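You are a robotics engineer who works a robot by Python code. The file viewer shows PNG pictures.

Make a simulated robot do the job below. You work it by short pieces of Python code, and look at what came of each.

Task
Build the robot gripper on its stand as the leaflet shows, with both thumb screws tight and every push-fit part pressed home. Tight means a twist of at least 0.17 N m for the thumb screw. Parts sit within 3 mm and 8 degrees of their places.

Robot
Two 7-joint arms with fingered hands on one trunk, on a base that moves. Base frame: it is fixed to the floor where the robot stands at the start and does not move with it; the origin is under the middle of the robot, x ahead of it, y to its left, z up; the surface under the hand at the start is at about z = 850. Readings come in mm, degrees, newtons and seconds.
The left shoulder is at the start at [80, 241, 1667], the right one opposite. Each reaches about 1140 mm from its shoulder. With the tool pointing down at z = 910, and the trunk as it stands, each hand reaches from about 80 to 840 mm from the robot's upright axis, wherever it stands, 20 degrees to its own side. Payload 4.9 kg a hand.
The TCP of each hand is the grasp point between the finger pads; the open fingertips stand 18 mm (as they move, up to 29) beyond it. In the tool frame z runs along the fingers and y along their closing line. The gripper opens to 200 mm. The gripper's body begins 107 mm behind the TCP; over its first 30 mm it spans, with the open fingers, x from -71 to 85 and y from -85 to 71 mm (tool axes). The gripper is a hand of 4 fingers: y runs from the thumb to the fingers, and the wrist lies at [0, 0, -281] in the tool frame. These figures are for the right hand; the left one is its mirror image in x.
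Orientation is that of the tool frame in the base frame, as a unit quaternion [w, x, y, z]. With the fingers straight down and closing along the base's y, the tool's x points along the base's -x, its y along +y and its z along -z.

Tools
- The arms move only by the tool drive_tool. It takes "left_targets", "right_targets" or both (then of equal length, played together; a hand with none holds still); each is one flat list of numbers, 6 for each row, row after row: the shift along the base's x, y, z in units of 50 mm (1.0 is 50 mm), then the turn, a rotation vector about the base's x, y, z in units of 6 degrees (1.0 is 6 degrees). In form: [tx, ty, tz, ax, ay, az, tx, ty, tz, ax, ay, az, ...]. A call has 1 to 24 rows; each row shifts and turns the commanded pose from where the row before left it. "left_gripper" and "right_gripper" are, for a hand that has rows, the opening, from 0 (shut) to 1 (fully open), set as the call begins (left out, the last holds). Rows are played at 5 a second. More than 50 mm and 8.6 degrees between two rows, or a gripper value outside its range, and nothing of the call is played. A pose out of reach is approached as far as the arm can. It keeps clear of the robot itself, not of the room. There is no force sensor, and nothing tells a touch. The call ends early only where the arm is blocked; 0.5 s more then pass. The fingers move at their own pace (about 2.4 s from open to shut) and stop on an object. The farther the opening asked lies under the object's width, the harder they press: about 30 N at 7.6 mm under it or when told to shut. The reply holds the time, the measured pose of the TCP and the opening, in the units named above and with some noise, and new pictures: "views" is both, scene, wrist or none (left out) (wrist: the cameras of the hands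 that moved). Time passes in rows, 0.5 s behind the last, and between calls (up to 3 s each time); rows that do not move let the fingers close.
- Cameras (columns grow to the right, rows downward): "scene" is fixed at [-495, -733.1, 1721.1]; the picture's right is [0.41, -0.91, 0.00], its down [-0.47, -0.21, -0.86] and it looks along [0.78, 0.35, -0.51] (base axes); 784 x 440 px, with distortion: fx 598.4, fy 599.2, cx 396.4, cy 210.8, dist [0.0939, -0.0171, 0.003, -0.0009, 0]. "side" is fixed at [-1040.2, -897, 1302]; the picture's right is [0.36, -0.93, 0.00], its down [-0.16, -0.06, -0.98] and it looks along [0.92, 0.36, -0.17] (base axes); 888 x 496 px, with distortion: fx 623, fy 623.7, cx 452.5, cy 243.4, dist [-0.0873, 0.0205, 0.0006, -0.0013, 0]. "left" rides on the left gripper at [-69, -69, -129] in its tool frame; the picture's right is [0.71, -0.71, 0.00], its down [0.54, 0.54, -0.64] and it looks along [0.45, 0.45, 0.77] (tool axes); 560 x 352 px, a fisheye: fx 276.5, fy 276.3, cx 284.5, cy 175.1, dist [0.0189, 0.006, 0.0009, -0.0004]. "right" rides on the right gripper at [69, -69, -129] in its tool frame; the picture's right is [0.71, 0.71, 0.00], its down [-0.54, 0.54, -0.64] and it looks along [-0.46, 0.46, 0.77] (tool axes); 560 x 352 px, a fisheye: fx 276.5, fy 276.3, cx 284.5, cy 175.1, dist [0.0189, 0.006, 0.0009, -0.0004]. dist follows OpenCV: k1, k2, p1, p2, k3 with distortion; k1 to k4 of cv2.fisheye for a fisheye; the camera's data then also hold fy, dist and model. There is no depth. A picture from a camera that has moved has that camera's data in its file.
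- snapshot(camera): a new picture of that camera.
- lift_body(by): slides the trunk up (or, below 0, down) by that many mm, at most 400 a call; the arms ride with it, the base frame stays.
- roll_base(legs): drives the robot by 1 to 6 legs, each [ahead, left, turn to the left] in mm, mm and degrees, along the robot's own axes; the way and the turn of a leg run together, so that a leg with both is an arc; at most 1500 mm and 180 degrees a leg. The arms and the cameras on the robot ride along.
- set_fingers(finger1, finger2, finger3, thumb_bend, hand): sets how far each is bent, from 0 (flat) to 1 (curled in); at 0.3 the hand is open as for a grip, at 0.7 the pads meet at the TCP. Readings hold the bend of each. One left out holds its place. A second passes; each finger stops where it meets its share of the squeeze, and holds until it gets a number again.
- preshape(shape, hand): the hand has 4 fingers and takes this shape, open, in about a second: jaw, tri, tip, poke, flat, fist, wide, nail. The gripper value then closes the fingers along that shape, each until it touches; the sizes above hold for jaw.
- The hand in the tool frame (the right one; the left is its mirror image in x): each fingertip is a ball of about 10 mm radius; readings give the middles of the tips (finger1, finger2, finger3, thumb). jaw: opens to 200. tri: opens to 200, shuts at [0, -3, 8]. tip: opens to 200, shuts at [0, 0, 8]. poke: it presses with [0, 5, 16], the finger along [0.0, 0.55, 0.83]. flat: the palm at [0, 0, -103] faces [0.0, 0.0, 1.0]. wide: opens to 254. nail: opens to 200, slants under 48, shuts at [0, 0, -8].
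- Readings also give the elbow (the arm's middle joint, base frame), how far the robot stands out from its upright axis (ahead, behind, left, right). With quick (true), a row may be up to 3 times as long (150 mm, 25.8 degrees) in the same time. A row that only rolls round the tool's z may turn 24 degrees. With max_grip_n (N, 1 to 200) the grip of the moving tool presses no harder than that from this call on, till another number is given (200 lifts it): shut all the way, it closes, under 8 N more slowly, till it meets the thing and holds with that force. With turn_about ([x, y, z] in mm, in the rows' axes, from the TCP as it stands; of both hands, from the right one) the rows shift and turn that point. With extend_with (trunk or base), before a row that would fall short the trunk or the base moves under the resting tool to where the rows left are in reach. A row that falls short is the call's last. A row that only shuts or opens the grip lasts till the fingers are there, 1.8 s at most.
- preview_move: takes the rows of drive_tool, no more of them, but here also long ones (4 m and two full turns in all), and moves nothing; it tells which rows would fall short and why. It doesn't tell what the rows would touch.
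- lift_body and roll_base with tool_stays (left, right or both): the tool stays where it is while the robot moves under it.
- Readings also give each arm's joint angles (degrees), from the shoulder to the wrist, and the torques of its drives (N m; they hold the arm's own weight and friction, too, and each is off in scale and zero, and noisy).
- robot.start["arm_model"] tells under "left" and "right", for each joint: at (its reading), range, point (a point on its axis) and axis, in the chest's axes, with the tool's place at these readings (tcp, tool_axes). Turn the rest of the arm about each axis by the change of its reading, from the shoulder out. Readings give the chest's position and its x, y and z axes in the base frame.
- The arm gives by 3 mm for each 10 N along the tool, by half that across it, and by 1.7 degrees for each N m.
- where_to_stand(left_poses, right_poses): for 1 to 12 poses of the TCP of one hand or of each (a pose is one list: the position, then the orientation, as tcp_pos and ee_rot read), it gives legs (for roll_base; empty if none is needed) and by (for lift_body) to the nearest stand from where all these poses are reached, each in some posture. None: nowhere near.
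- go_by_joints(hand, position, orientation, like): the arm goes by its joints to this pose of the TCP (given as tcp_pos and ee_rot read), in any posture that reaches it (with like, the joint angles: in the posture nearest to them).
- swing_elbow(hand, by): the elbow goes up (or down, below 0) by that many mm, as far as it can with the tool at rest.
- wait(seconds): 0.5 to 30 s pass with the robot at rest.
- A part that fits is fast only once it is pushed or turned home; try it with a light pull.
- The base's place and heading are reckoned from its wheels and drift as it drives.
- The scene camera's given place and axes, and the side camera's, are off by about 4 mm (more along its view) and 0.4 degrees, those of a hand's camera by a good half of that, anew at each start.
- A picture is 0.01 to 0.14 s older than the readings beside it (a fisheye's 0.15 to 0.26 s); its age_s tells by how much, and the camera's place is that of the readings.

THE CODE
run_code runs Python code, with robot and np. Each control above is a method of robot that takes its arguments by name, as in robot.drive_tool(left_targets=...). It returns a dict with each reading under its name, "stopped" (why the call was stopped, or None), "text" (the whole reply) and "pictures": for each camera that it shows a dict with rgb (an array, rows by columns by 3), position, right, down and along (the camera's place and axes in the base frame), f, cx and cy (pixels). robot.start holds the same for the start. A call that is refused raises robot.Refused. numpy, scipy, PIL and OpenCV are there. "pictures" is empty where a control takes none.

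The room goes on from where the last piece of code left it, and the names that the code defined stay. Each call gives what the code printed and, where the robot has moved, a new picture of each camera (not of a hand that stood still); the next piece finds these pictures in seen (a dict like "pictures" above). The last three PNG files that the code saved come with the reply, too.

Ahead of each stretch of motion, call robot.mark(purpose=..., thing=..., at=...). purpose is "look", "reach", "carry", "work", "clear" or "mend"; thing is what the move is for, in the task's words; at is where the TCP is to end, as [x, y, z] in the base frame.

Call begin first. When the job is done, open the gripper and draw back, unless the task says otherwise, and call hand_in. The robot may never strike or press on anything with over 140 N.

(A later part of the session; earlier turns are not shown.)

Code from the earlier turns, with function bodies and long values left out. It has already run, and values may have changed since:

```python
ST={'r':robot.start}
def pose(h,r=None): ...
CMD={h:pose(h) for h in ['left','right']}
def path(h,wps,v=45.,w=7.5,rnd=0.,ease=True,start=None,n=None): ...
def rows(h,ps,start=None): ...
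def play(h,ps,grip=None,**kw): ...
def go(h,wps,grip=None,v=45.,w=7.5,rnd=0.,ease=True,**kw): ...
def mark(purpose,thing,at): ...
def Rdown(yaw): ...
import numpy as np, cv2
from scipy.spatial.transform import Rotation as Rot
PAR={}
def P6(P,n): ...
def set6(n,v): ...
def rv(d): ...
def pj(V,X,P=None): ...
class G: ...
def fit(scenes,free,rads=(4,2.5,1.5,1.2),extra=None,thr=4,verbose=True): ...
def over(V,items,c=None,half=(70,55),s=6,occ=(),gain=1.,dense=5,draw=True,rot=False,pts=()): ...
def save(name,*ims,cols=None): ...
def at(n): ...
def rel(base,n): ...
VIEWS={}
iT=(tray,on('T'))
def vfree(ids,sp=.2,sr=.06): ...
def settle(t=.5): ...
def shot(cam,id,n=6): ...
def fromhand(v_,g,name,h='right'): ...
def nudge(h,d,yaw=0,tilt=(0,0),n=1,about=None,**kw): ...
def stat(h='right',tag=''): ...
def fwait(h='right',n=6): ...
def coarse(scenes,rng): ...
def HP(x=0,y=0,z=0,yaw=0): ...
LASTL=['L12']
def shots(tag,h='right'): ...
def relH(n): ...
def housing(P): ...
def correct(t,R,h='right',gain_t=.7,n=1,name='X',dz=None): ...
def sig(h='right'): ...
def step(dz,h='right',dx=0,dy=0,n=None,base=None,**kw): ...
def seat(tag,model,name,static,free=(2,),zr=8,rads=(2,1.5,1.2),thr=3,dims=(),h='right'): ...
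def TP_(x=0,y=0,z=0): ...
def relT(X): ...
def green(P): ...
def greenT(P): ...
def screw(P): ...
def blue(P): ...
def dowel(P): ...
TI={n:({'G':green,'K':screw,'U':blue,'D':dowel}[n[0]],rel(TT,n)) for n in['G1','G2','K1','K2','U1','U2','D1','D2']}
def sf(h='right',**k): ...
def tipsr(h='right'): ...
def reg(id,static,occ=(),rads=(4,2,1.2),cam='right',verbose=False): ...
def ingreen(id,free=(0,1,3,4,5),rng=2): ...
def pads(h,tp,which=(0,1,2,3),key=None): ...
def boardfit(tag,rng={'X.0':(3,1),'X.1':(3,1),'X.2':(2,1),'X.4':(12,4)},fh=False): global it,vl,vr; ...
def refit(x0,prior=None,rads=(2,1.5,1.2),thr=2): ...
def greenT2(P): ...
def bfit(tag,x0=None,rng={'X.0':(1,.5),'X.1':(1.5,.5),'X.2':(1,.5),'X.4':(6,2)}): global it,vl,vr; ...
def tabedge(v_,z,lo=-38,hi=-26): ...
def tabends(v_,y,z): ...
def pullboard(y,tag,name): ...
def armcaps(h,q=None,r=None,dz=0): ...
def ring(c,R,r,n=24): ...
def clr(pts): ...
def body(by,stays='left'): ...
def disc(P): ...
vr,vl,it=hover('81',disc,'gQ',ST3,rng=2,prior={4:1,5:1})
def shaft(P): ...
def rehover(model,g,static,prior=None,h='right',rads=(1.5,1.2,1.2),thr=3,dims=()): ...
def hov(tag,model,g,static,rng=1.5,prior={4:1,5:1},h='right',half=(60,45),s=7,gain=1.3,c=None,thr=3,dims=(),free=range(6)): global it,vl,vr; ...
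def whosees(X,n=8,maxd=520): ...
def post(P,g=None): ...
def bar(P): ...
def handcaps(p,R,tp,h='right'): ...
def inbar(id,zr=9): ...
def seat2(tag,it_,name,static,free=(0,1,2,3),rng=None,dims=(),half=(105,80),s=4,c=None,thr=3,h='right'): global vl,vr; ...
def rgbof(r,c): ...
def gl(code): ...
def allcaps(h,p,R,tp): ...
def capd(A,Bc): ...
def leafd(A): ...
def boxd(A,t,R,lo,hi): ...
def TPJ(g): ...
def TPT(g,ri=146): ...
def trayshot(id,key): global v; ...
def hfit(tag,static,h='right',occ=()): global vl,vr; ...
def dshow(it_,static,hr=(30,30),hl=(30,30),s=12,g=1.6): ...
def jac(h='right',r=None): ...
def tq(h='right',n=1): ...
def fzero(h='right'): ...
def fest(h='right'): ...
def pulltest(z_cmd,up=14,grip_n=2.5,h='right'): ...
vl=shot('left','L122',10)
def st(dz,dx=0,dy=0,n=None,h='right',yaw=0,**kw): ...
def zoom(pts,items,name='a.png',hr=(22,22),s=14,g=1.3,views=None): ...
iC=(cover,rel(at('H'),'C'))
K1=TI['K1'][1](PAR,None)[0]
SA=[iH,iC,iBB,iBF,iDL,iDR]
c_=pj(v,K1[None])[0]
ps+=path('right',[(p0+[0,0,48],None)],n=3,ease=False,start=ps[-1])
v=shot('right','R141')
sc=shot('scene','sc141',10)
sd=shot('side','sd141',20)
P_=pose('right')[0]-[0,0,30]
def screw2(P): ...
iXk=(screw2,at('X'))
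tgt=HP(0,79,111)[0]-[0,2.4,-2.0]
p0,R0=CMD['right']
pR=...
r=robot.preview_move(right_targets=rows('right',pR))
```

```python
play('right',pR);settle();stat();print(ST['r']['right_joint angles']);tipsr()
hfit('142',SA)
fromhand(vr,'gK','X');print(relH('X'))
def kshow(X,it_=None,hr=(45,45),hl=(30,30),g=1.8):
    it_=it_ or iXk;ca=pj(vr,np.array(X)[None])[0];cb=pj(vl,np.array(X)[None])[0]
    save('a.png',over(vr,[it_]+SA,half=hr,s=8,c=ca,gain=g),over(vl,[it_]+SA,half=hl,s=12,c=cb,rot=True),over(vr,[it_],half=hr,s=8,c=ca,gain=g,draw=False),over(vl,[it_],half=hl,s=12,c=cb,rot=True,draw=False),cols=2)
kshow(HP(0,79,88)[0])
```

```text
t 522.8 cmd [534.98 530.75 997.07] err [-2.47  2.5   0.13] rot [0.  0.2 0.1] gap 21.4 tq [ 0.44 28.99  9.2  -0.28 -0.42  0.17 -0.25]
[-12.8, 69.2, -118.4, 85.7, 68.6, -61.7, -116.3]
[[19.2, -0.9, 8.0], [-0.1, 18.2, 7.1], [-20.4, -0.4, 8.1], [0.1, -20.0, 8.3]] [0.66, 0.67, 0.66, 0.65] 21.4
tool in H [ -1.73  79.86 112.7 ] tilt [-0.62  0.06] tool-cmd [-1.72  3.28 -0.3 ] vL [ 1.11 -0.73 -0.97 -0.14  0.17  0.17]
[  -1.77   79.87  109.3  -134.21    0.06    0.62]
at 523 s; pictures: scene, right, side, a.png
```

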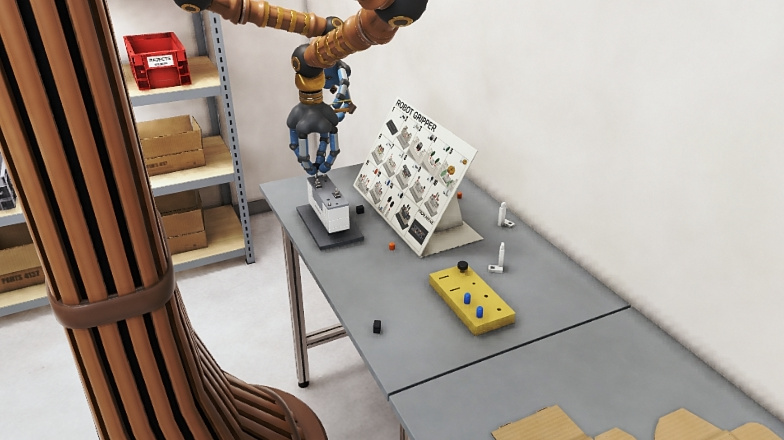

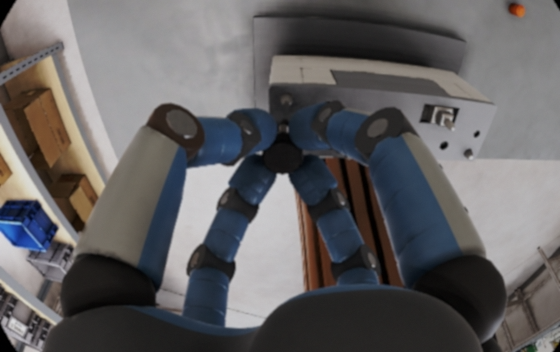

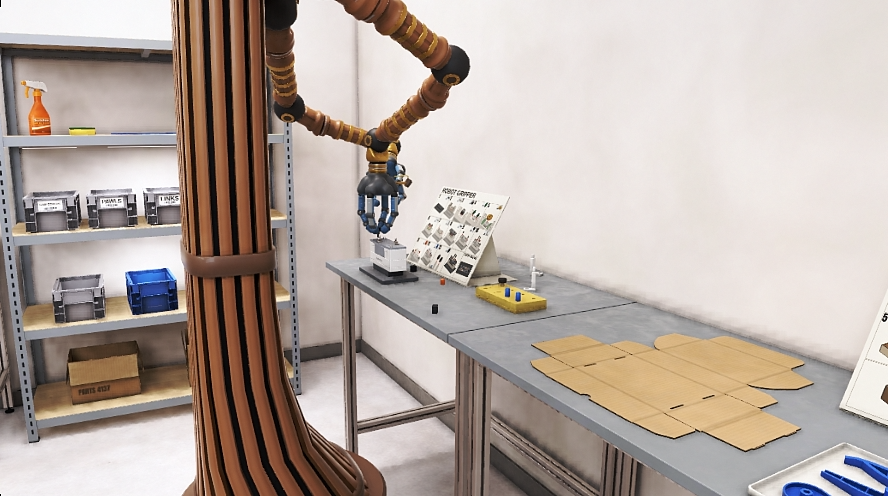

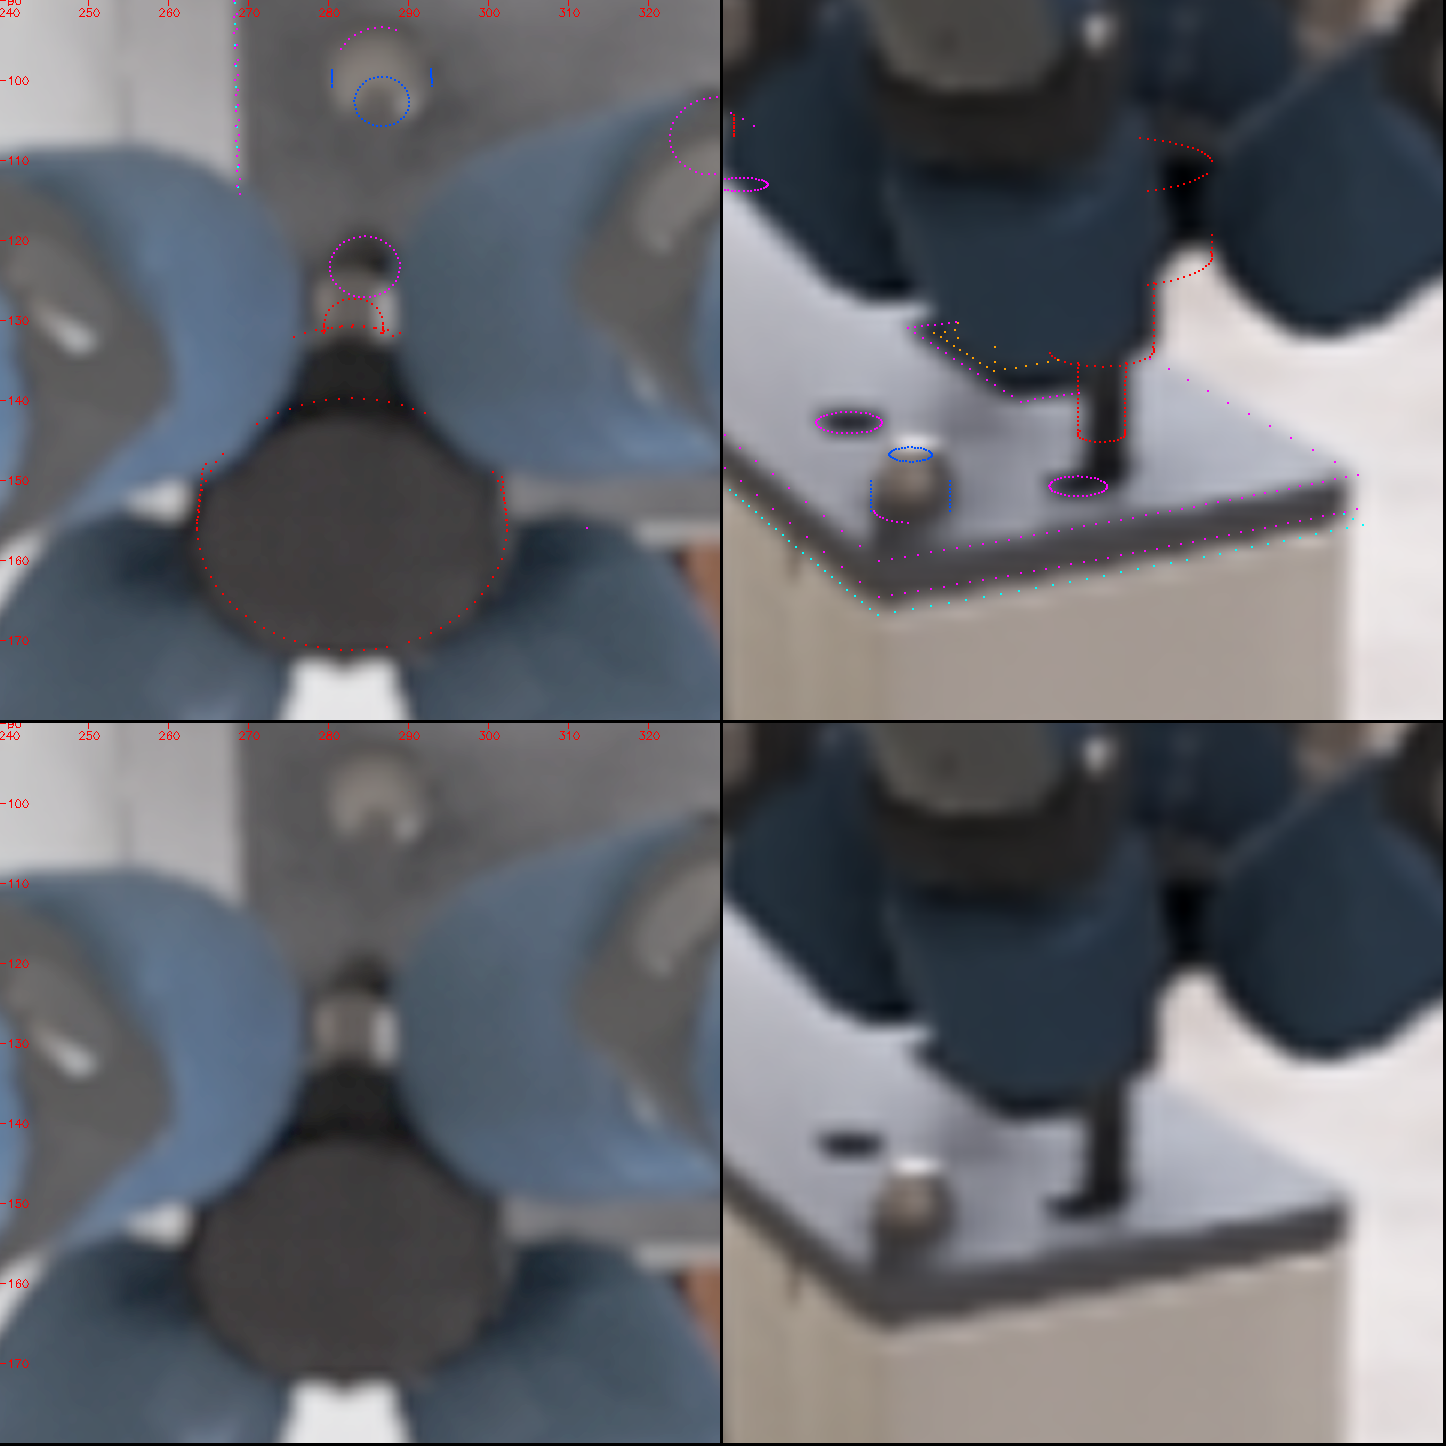

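```python
PAR.update(kl=36.,ks=2.9);set6('gK',[0,0,-2.5,0,0,0])
p0=CMD['right'][0]
ps=path('right',[(p0+[.3,-.1,4],Rdown(231))],n=1,ease=False);ps+=path('right',[(p0+[1.8,-.8,4],Rdown(265))],n=4,ease=False,start=ps[-1])
play('right',ps);settle();stat();print(ST['r']['right_joint angles'])
hfit('143',SA);fromhand(vr,'gK','X');print(relH('X'));kshow(HP(0,79,88)[0])
```

```text
t 524.8 cmd [ 536.78  529.95 1001.07] err [-1.    4.08 -0.17] rot [-0.1  0.3 -0.4] gap 20.8 tq [ 0.85 34.17 11.23  0.02 -0.4  -0.1  -0.21]
[-14.7, 72.7, -122.2, 85.8, 72.1, -58.1, -154.5]
tool in H [  0.69  78.63 114.86] tilt [-0.53 -0.07] tool-cmd [-1.11  2.83 -2.14] vL [ 0.61 -1.08 -1.87 -0.26  0.1   0.19]
[  0.67  78.63 112.36 -94.65  -0.07   0.53]
at 525 s; pictures: scene, right, side, a.png
```

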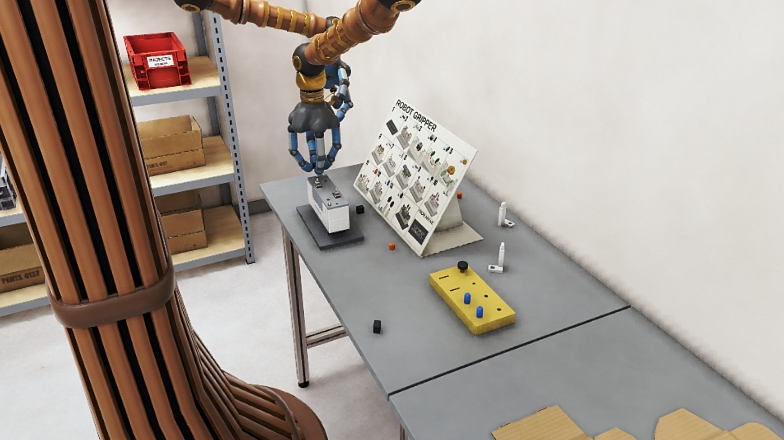

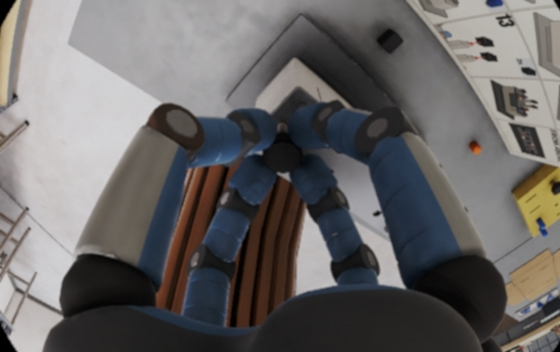

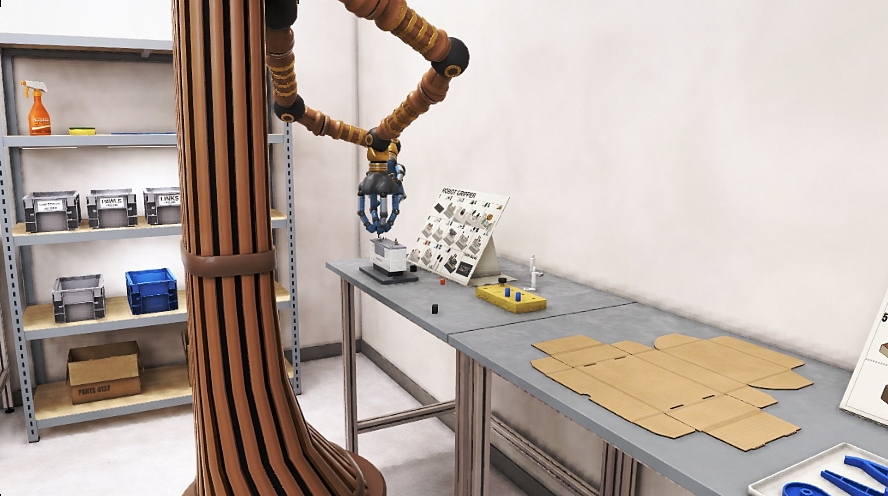

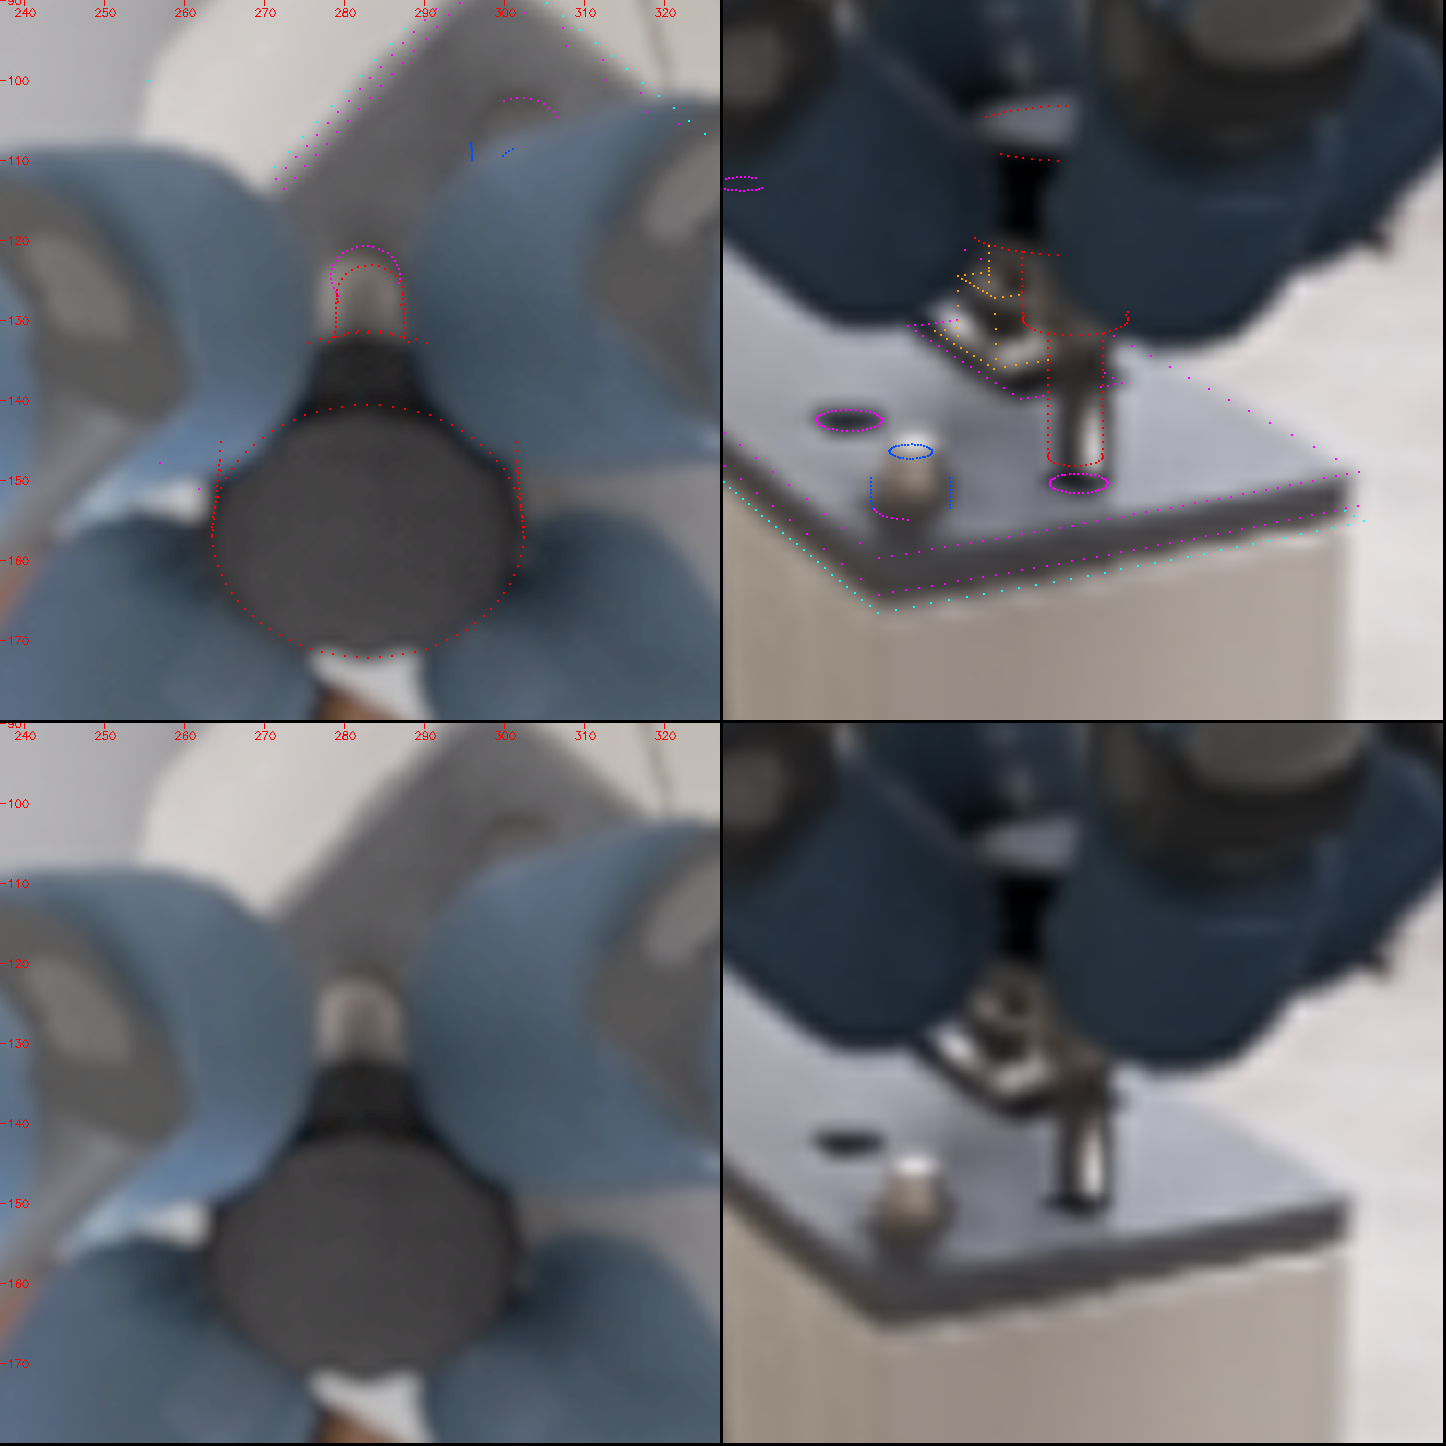

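```python
fzero();st(-1.5,dx=.35,dy=-.5,n=1)
for i in range(5):
    F=st(-3,n=1)
    if F>4: break
hfit('144',SA);fromhand(vr,'gK','X');print(relH('X'));kshow(HP(0,79,85)[0])
```

```text
cmdz 999.6 z 1001.0 yield 1.4 F [ 0.2 -0.1  0.3] gap 20.8 xyerr [-1.6  3.5]
cmdz 996.6 z 996.5 yield -0.1 F [-0.1 -0.4  0.1] gap 22.1 xyerr [-0.3  3.1]
cmdz 993.6 z 994.5 yield 0.9 F [ 0.1 -0.2  0.9] gap 21.2 xyerr [-1.4  2.8]
cmdz 990.6 z 990.8 yield 0.2 F [ 0.2 -0.3  1.7] gap 21.2 xyerr [0.4 3.9]
cmdz 987.6 z 989.1 yield 1.5 F [ 0.1  2.  -1.3] gap 21.0 xyerr [-1.4  3.5]
cmdz 984.6 z 987.2 yield 2.6 F [-0.3  0.5  6.4] gap 21.5 xyerr [-0.5  2.9]
tool in H [  0.99  78.76 101.4 ] tilt [-0.59 -0.05] tool-cmd [-1.16  3.45  0.9 ] vL [-0.28  0.33 -0.38 -0.05  0.17  0.34]
[  0.97  78.76  98.9  -94.46  -0.05   0.59]
at 529 s; pictures: scene, right, side, a.png
```

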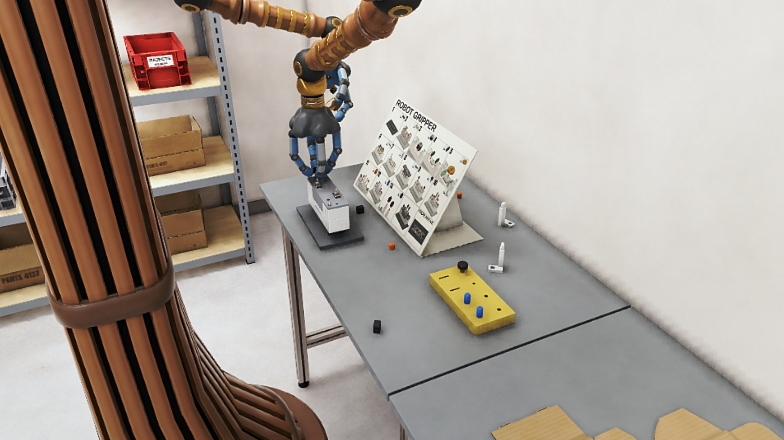

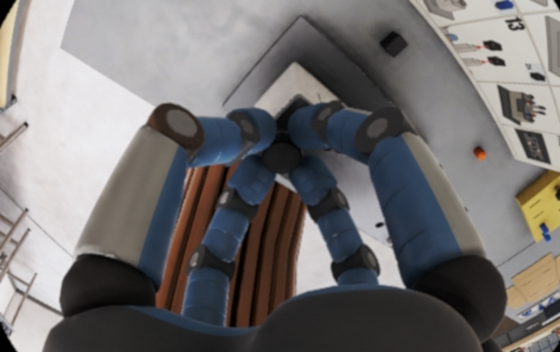

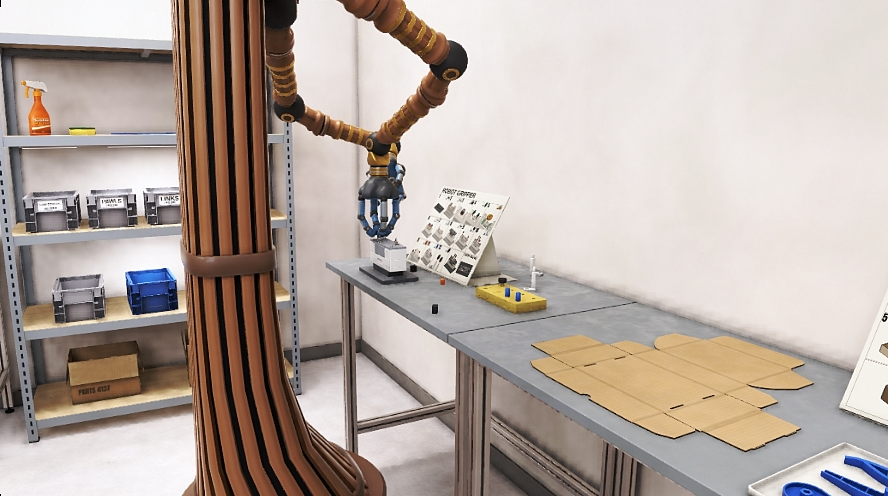

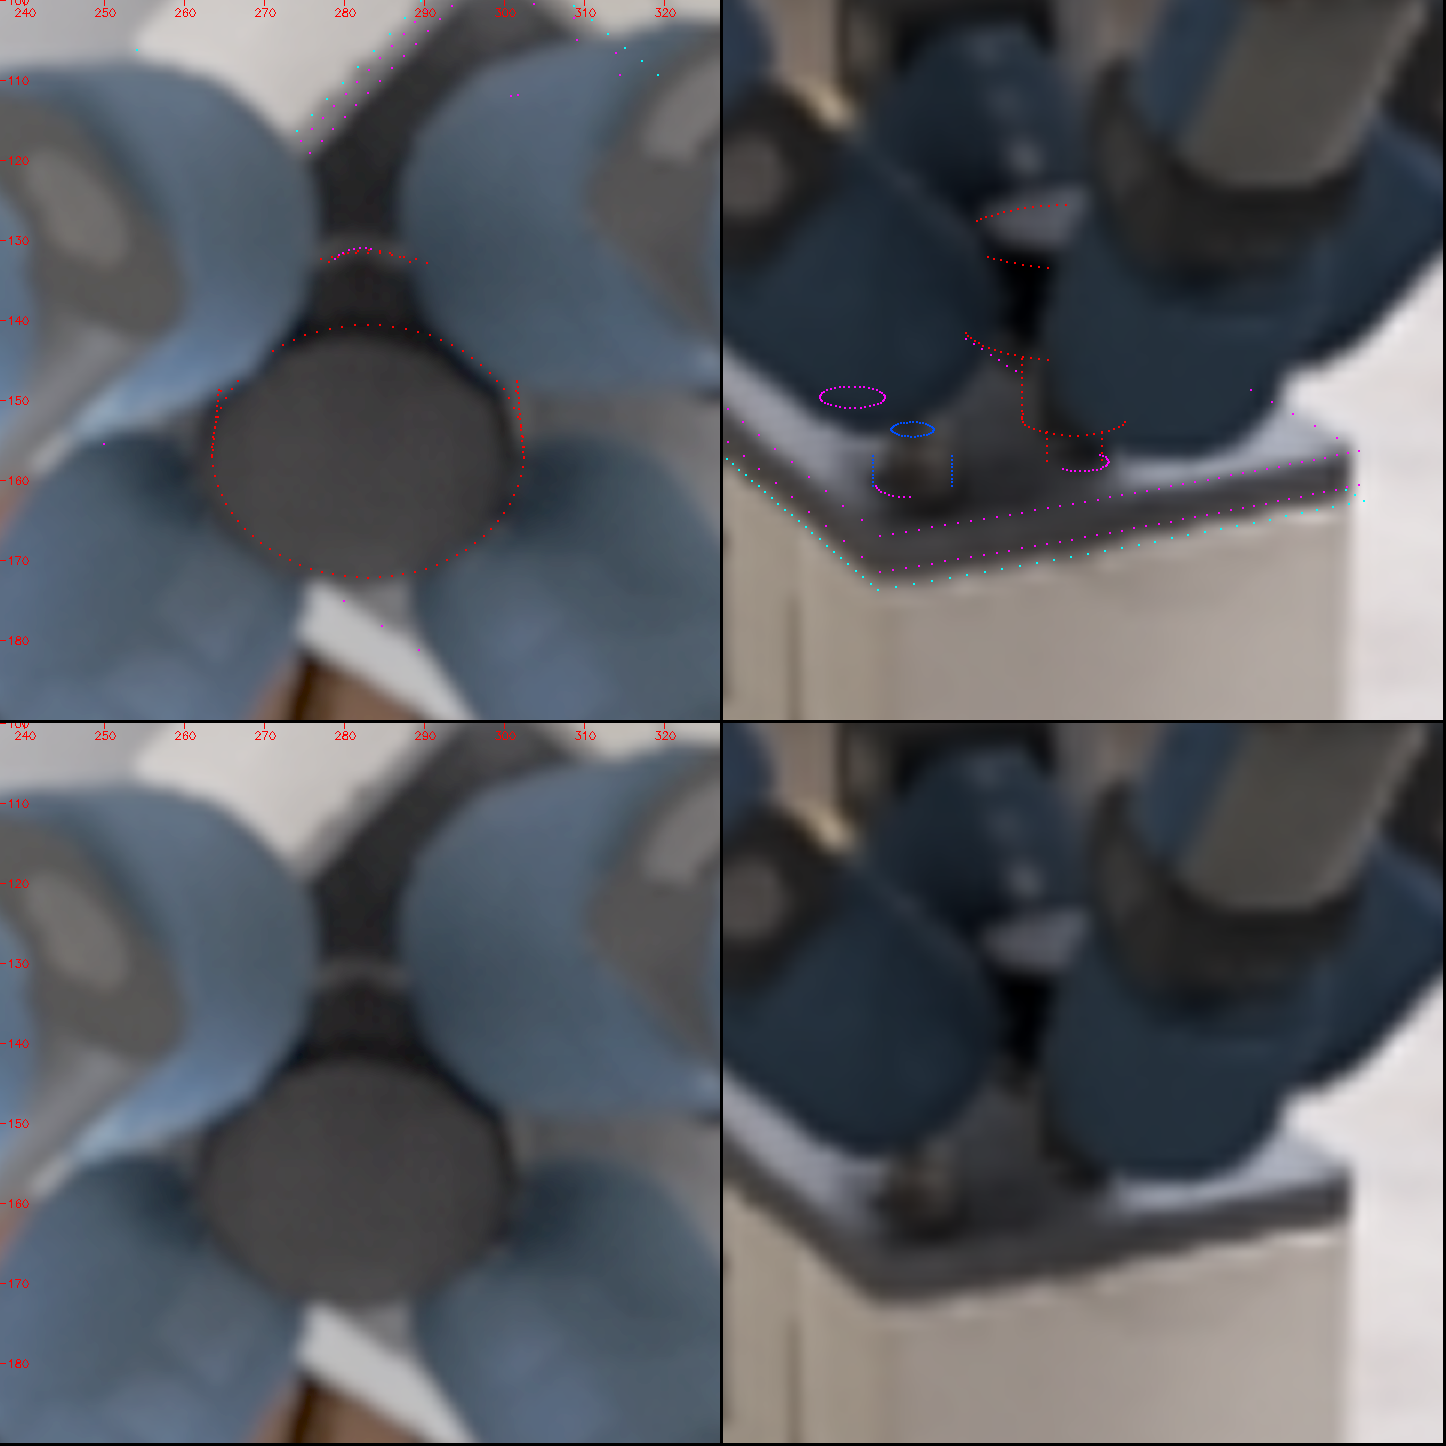

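```python
mark('work','first thumb screw',HP(0,79,97)[0])
def roll(deg,h='right',step=22.5,**kw):
    p,R=CMD[h];n=int(np.ceil(abs(deg)/step-1e-6));ps=[(p,rv([0,0,deg*(i+1)/n])@R) for i in range(n)]
    return play(h,ps,**kw)
def kst(tag=''):
    r=ST['r'];p,R=pose('right');q=r['right_joint angles']
    print(tag,'t',r['time_s'],'j7',q[6],'j3',q[2],'z %.1f yield %.1f'%(p[2],p[2]-CMD['right'][0][2]),'xy',(p-CMD['right'][0])[:2].round(1),'tq7',r['right_joint torques'][6],'F',fest().round(1),'gap',r['right_finger_gap'],'yawerr %.1f'%np.degrees(Rot.from_matrix(R@CMD['right'][1].T).as_rotvec())[2])
nudge('right',[-.6,.1,0],n=1);kst()
roll(-157.5);kst()
hfit('145',SA);fromhand(vr,'gK','X');print(relH('X'));kshow(HP(0,79,85)[0])
```

```text
t 528.9 j7 -155.1 j3 -122.4 z 987.2 yield 2.6 xy [-0.  3.] tq7 -0.25 F [ 1.1 -1.1  7.4] gap 21.5 yawerr -0.4
 t 530.8 j7 -7.8 j3 -103.6 z 986.9 yield 2.3 xy [-0.1  3.1] tq7 -0.31 F [4.7 3.4 2.1] gap 21.3 yawerr -0.3
tool in H [ 4.2  78.11 95.13] tilt [-0.02  0.21] tool-cmd [ 2.64  2.66 -5.37] vL [-0.65 -1.1  -0.26  0.13  0.31  0.41]
[  4.2   78.11  92.63 108.17   0.21   0.02]
at 531 s; pictures: scene, right, side, a.png
```

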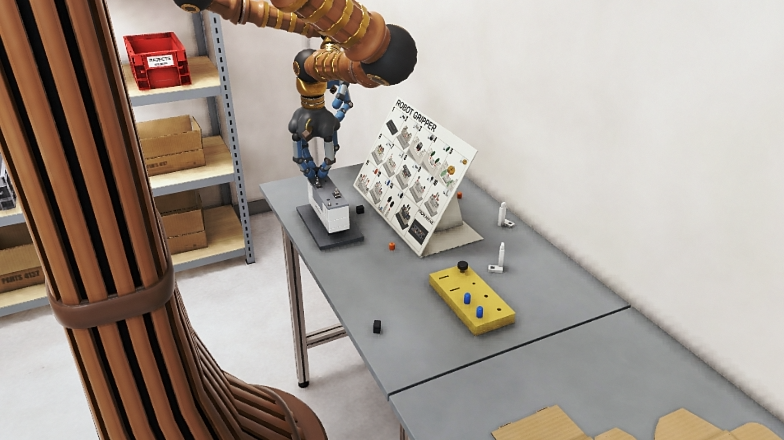

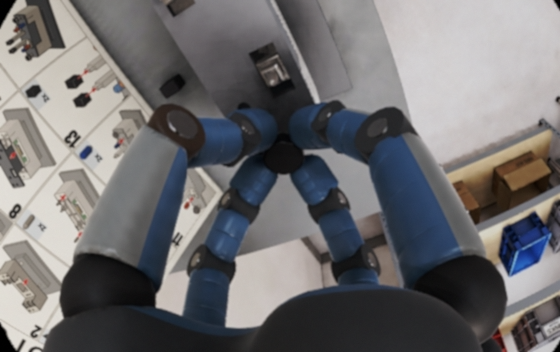

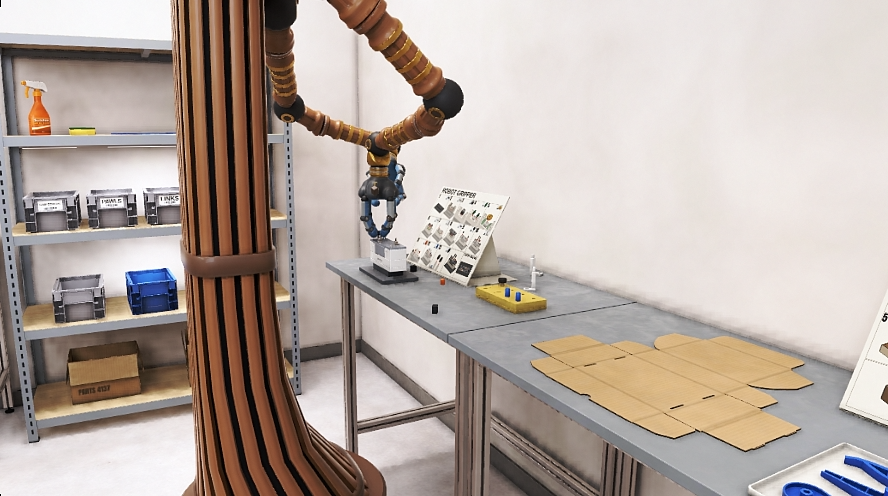

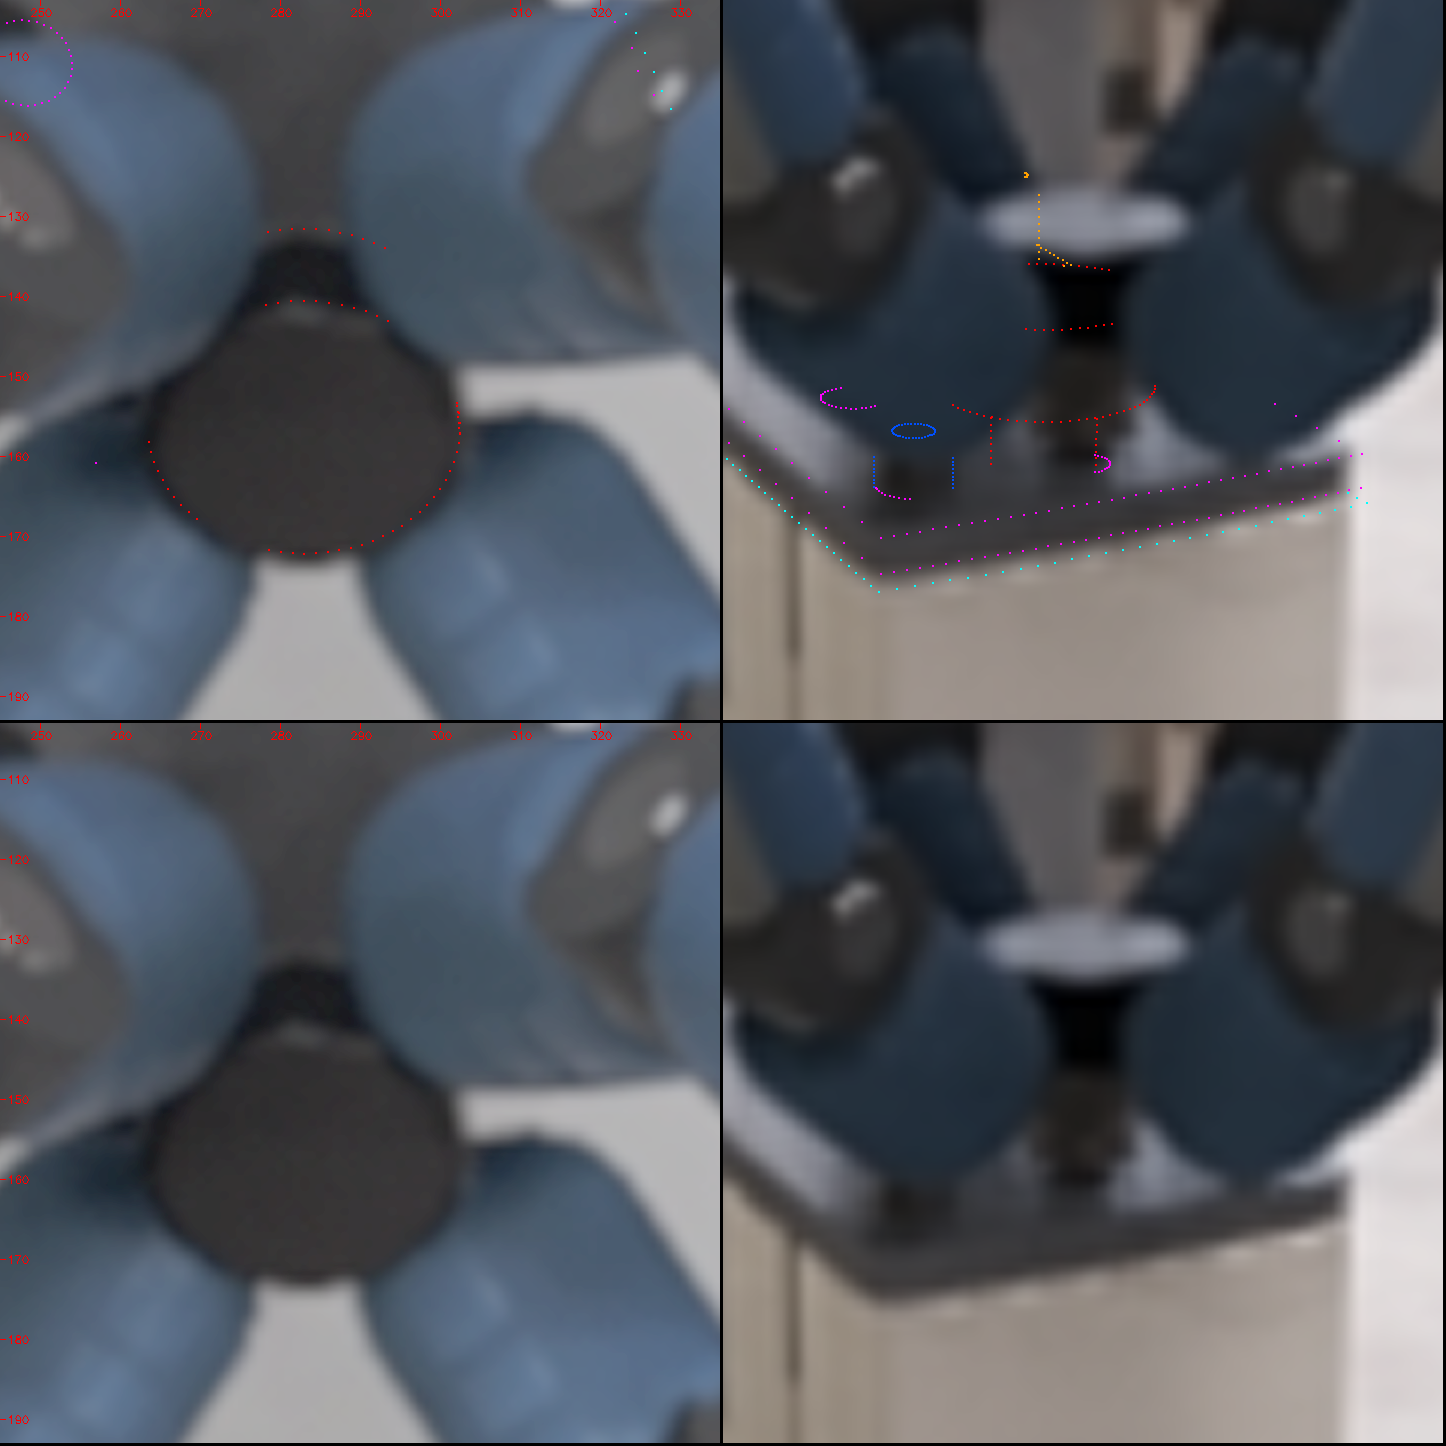

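```python
set6('KL',[0.15,79.05,99.5,0,0,0]);iKL=(screw2,rel(at('H'),'KL'))
def knob(P):
    g=G();g.circ(0,0,0,P['kr'],24);return g
def kz(tag,name='KL',show=True,v_=None):
    global vl
    if v_ is None:
        vl=shot('left','L'+tag,16);set6('v_L'+tag,P6(PAR,'v_'+LASTL[0]));LASTL[0]='L'+tag
    else: vl=v_
    it_=(screw2,rel(at('H'),name));fit([(vl,SA,[it_])],vfree([vl['id']],1.5,.3),rads=(2,1.3),verbose=False)
    ik_=(knob,rel(at('H'),name));vv=dict(vl);vv['caps']=[]
    coarse([(vv,[ik_])],{name+'.2':(2,.25)});fit([(vv,[ik_])],[name+'.2'],rads=(1.2,1.0),thr=6,verbose=False);print(name,'top z',round(PAR[name+'.2'],2))
    cb=pj(vl,(it_[1](PAR,None)[0]-[0,0,12])[None])[0]
    return over(vv,[it_,iC],half=(22,22),s=13,c=cb,rot=True,gain=1.5),over(vv,[it_],half=(22,22),s=13,c=cb,rot=True,draw=False,gain=1.5)
a1=kz('',v_=VIEWS['L144']);a2=kz('',v_=VIEWS['L145'])
roll(-175);kst()
a3=kz('146');save('a.png',a1[0],a2[0],a3[0],a1[1],a2[1],a3[1],cols=3)
```

```text
KL top z 100.65
KL top z 100.6
 t 533.0 j7 144.5 j3 -67.0 z 985.6 yield 1.0 xy [-0.1  3.6] tq7 -0.23 F [16.1 10.2 -5.3] gap 21.3 yawerr -0.6
KL top z 99.78
at 533 s; pictures: scene, right, side, a.png
```

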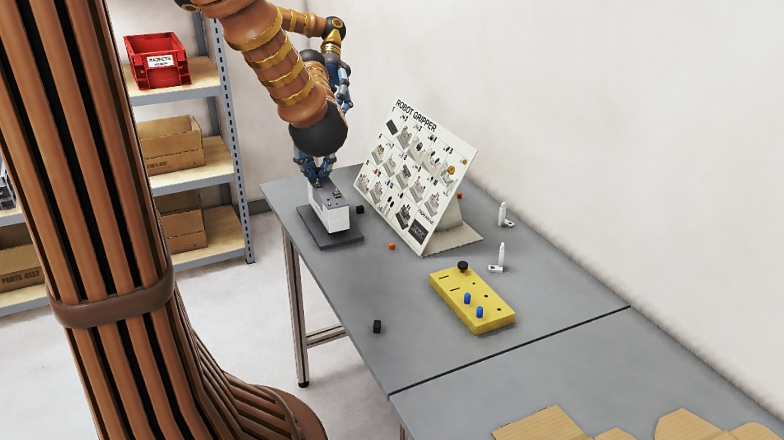

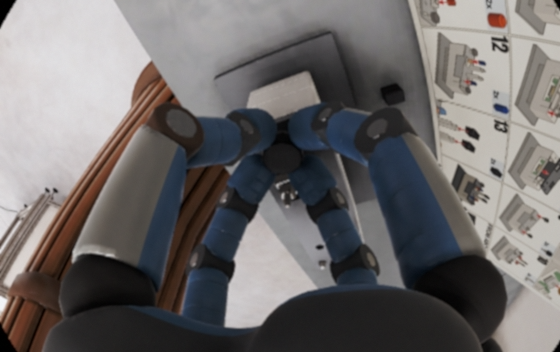

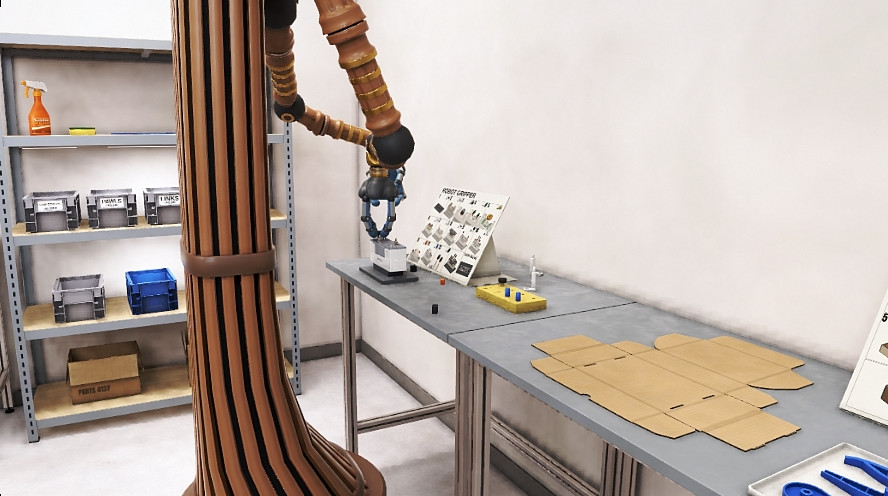

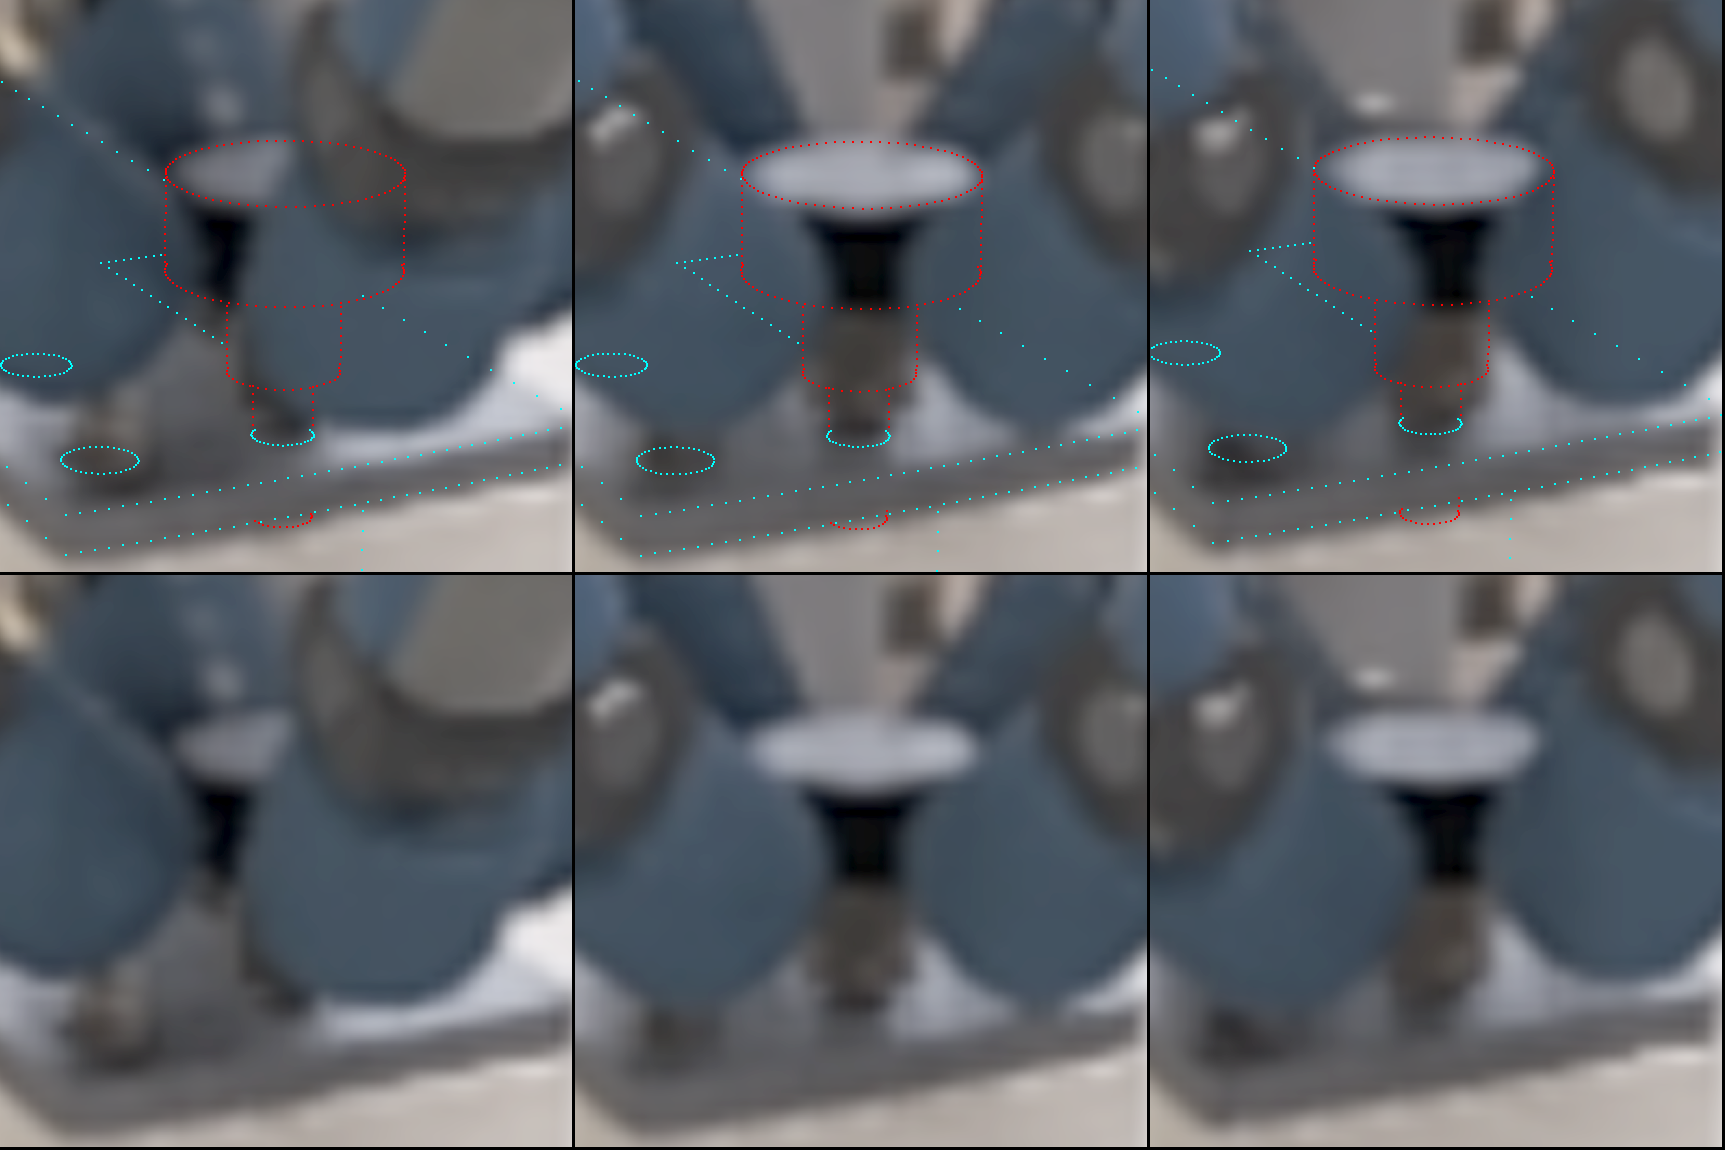

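```python
def rollrows(deg,p=None,step=23.5):
    p0,R=CMD['right'];p=p0 if p is None else p;n=int(np.ceil(abs(deg)/step-1e-6));return [(p,rv([0,0,deg*(i+1)/n])@R) for i in range(n)]
def back(deg,dz=0,g=30):
    p=CMD['right'][0]+[0,0,dz];play('right',[(p,CMD['right'][1])]+rollrows(deg,p),grip=g/200)
def fwd(deg,n=8):
    play('right',[CMD['right']]+rollrows(-deg),grip=0,max_grip_n=n)
back(340,dz=1.2);kst('back');tipsr()
a1=kz('147')
fwd(350);kst('fwd')
a2=kz('148');save('a.png',a1[0],a2[0],a1[1],a2[1],cols=2)
```

```text
back t 536.8 j7 -162.7 j3 -123.9 z 985.2 yield -0.6 xy [-0.3  3.7] tq7 -0.2 F [-0.5  0.5  0.1] gap 30.7 yawerr 0.4
[[24.8, 0.7, 7.5], [0.3, 25.5, 8.1], [-24.1, 0.6, 7.8], [0.0, -24.9, 7.8]] [0.64, 0.64, 0.64, 0.64] 30.7
KL top z 99.62
fwd t 541.6 j7 150.0 j3 -58.3 z 985.2 yield -0.6 xy [-0.1  4.1] tq7 -0.23 F [ 15.    5.5 -13.4] gap 23.8 yawerr -0.0
KL top z 99.6
at 542 s; pictures: scene, right, side, a.png
```

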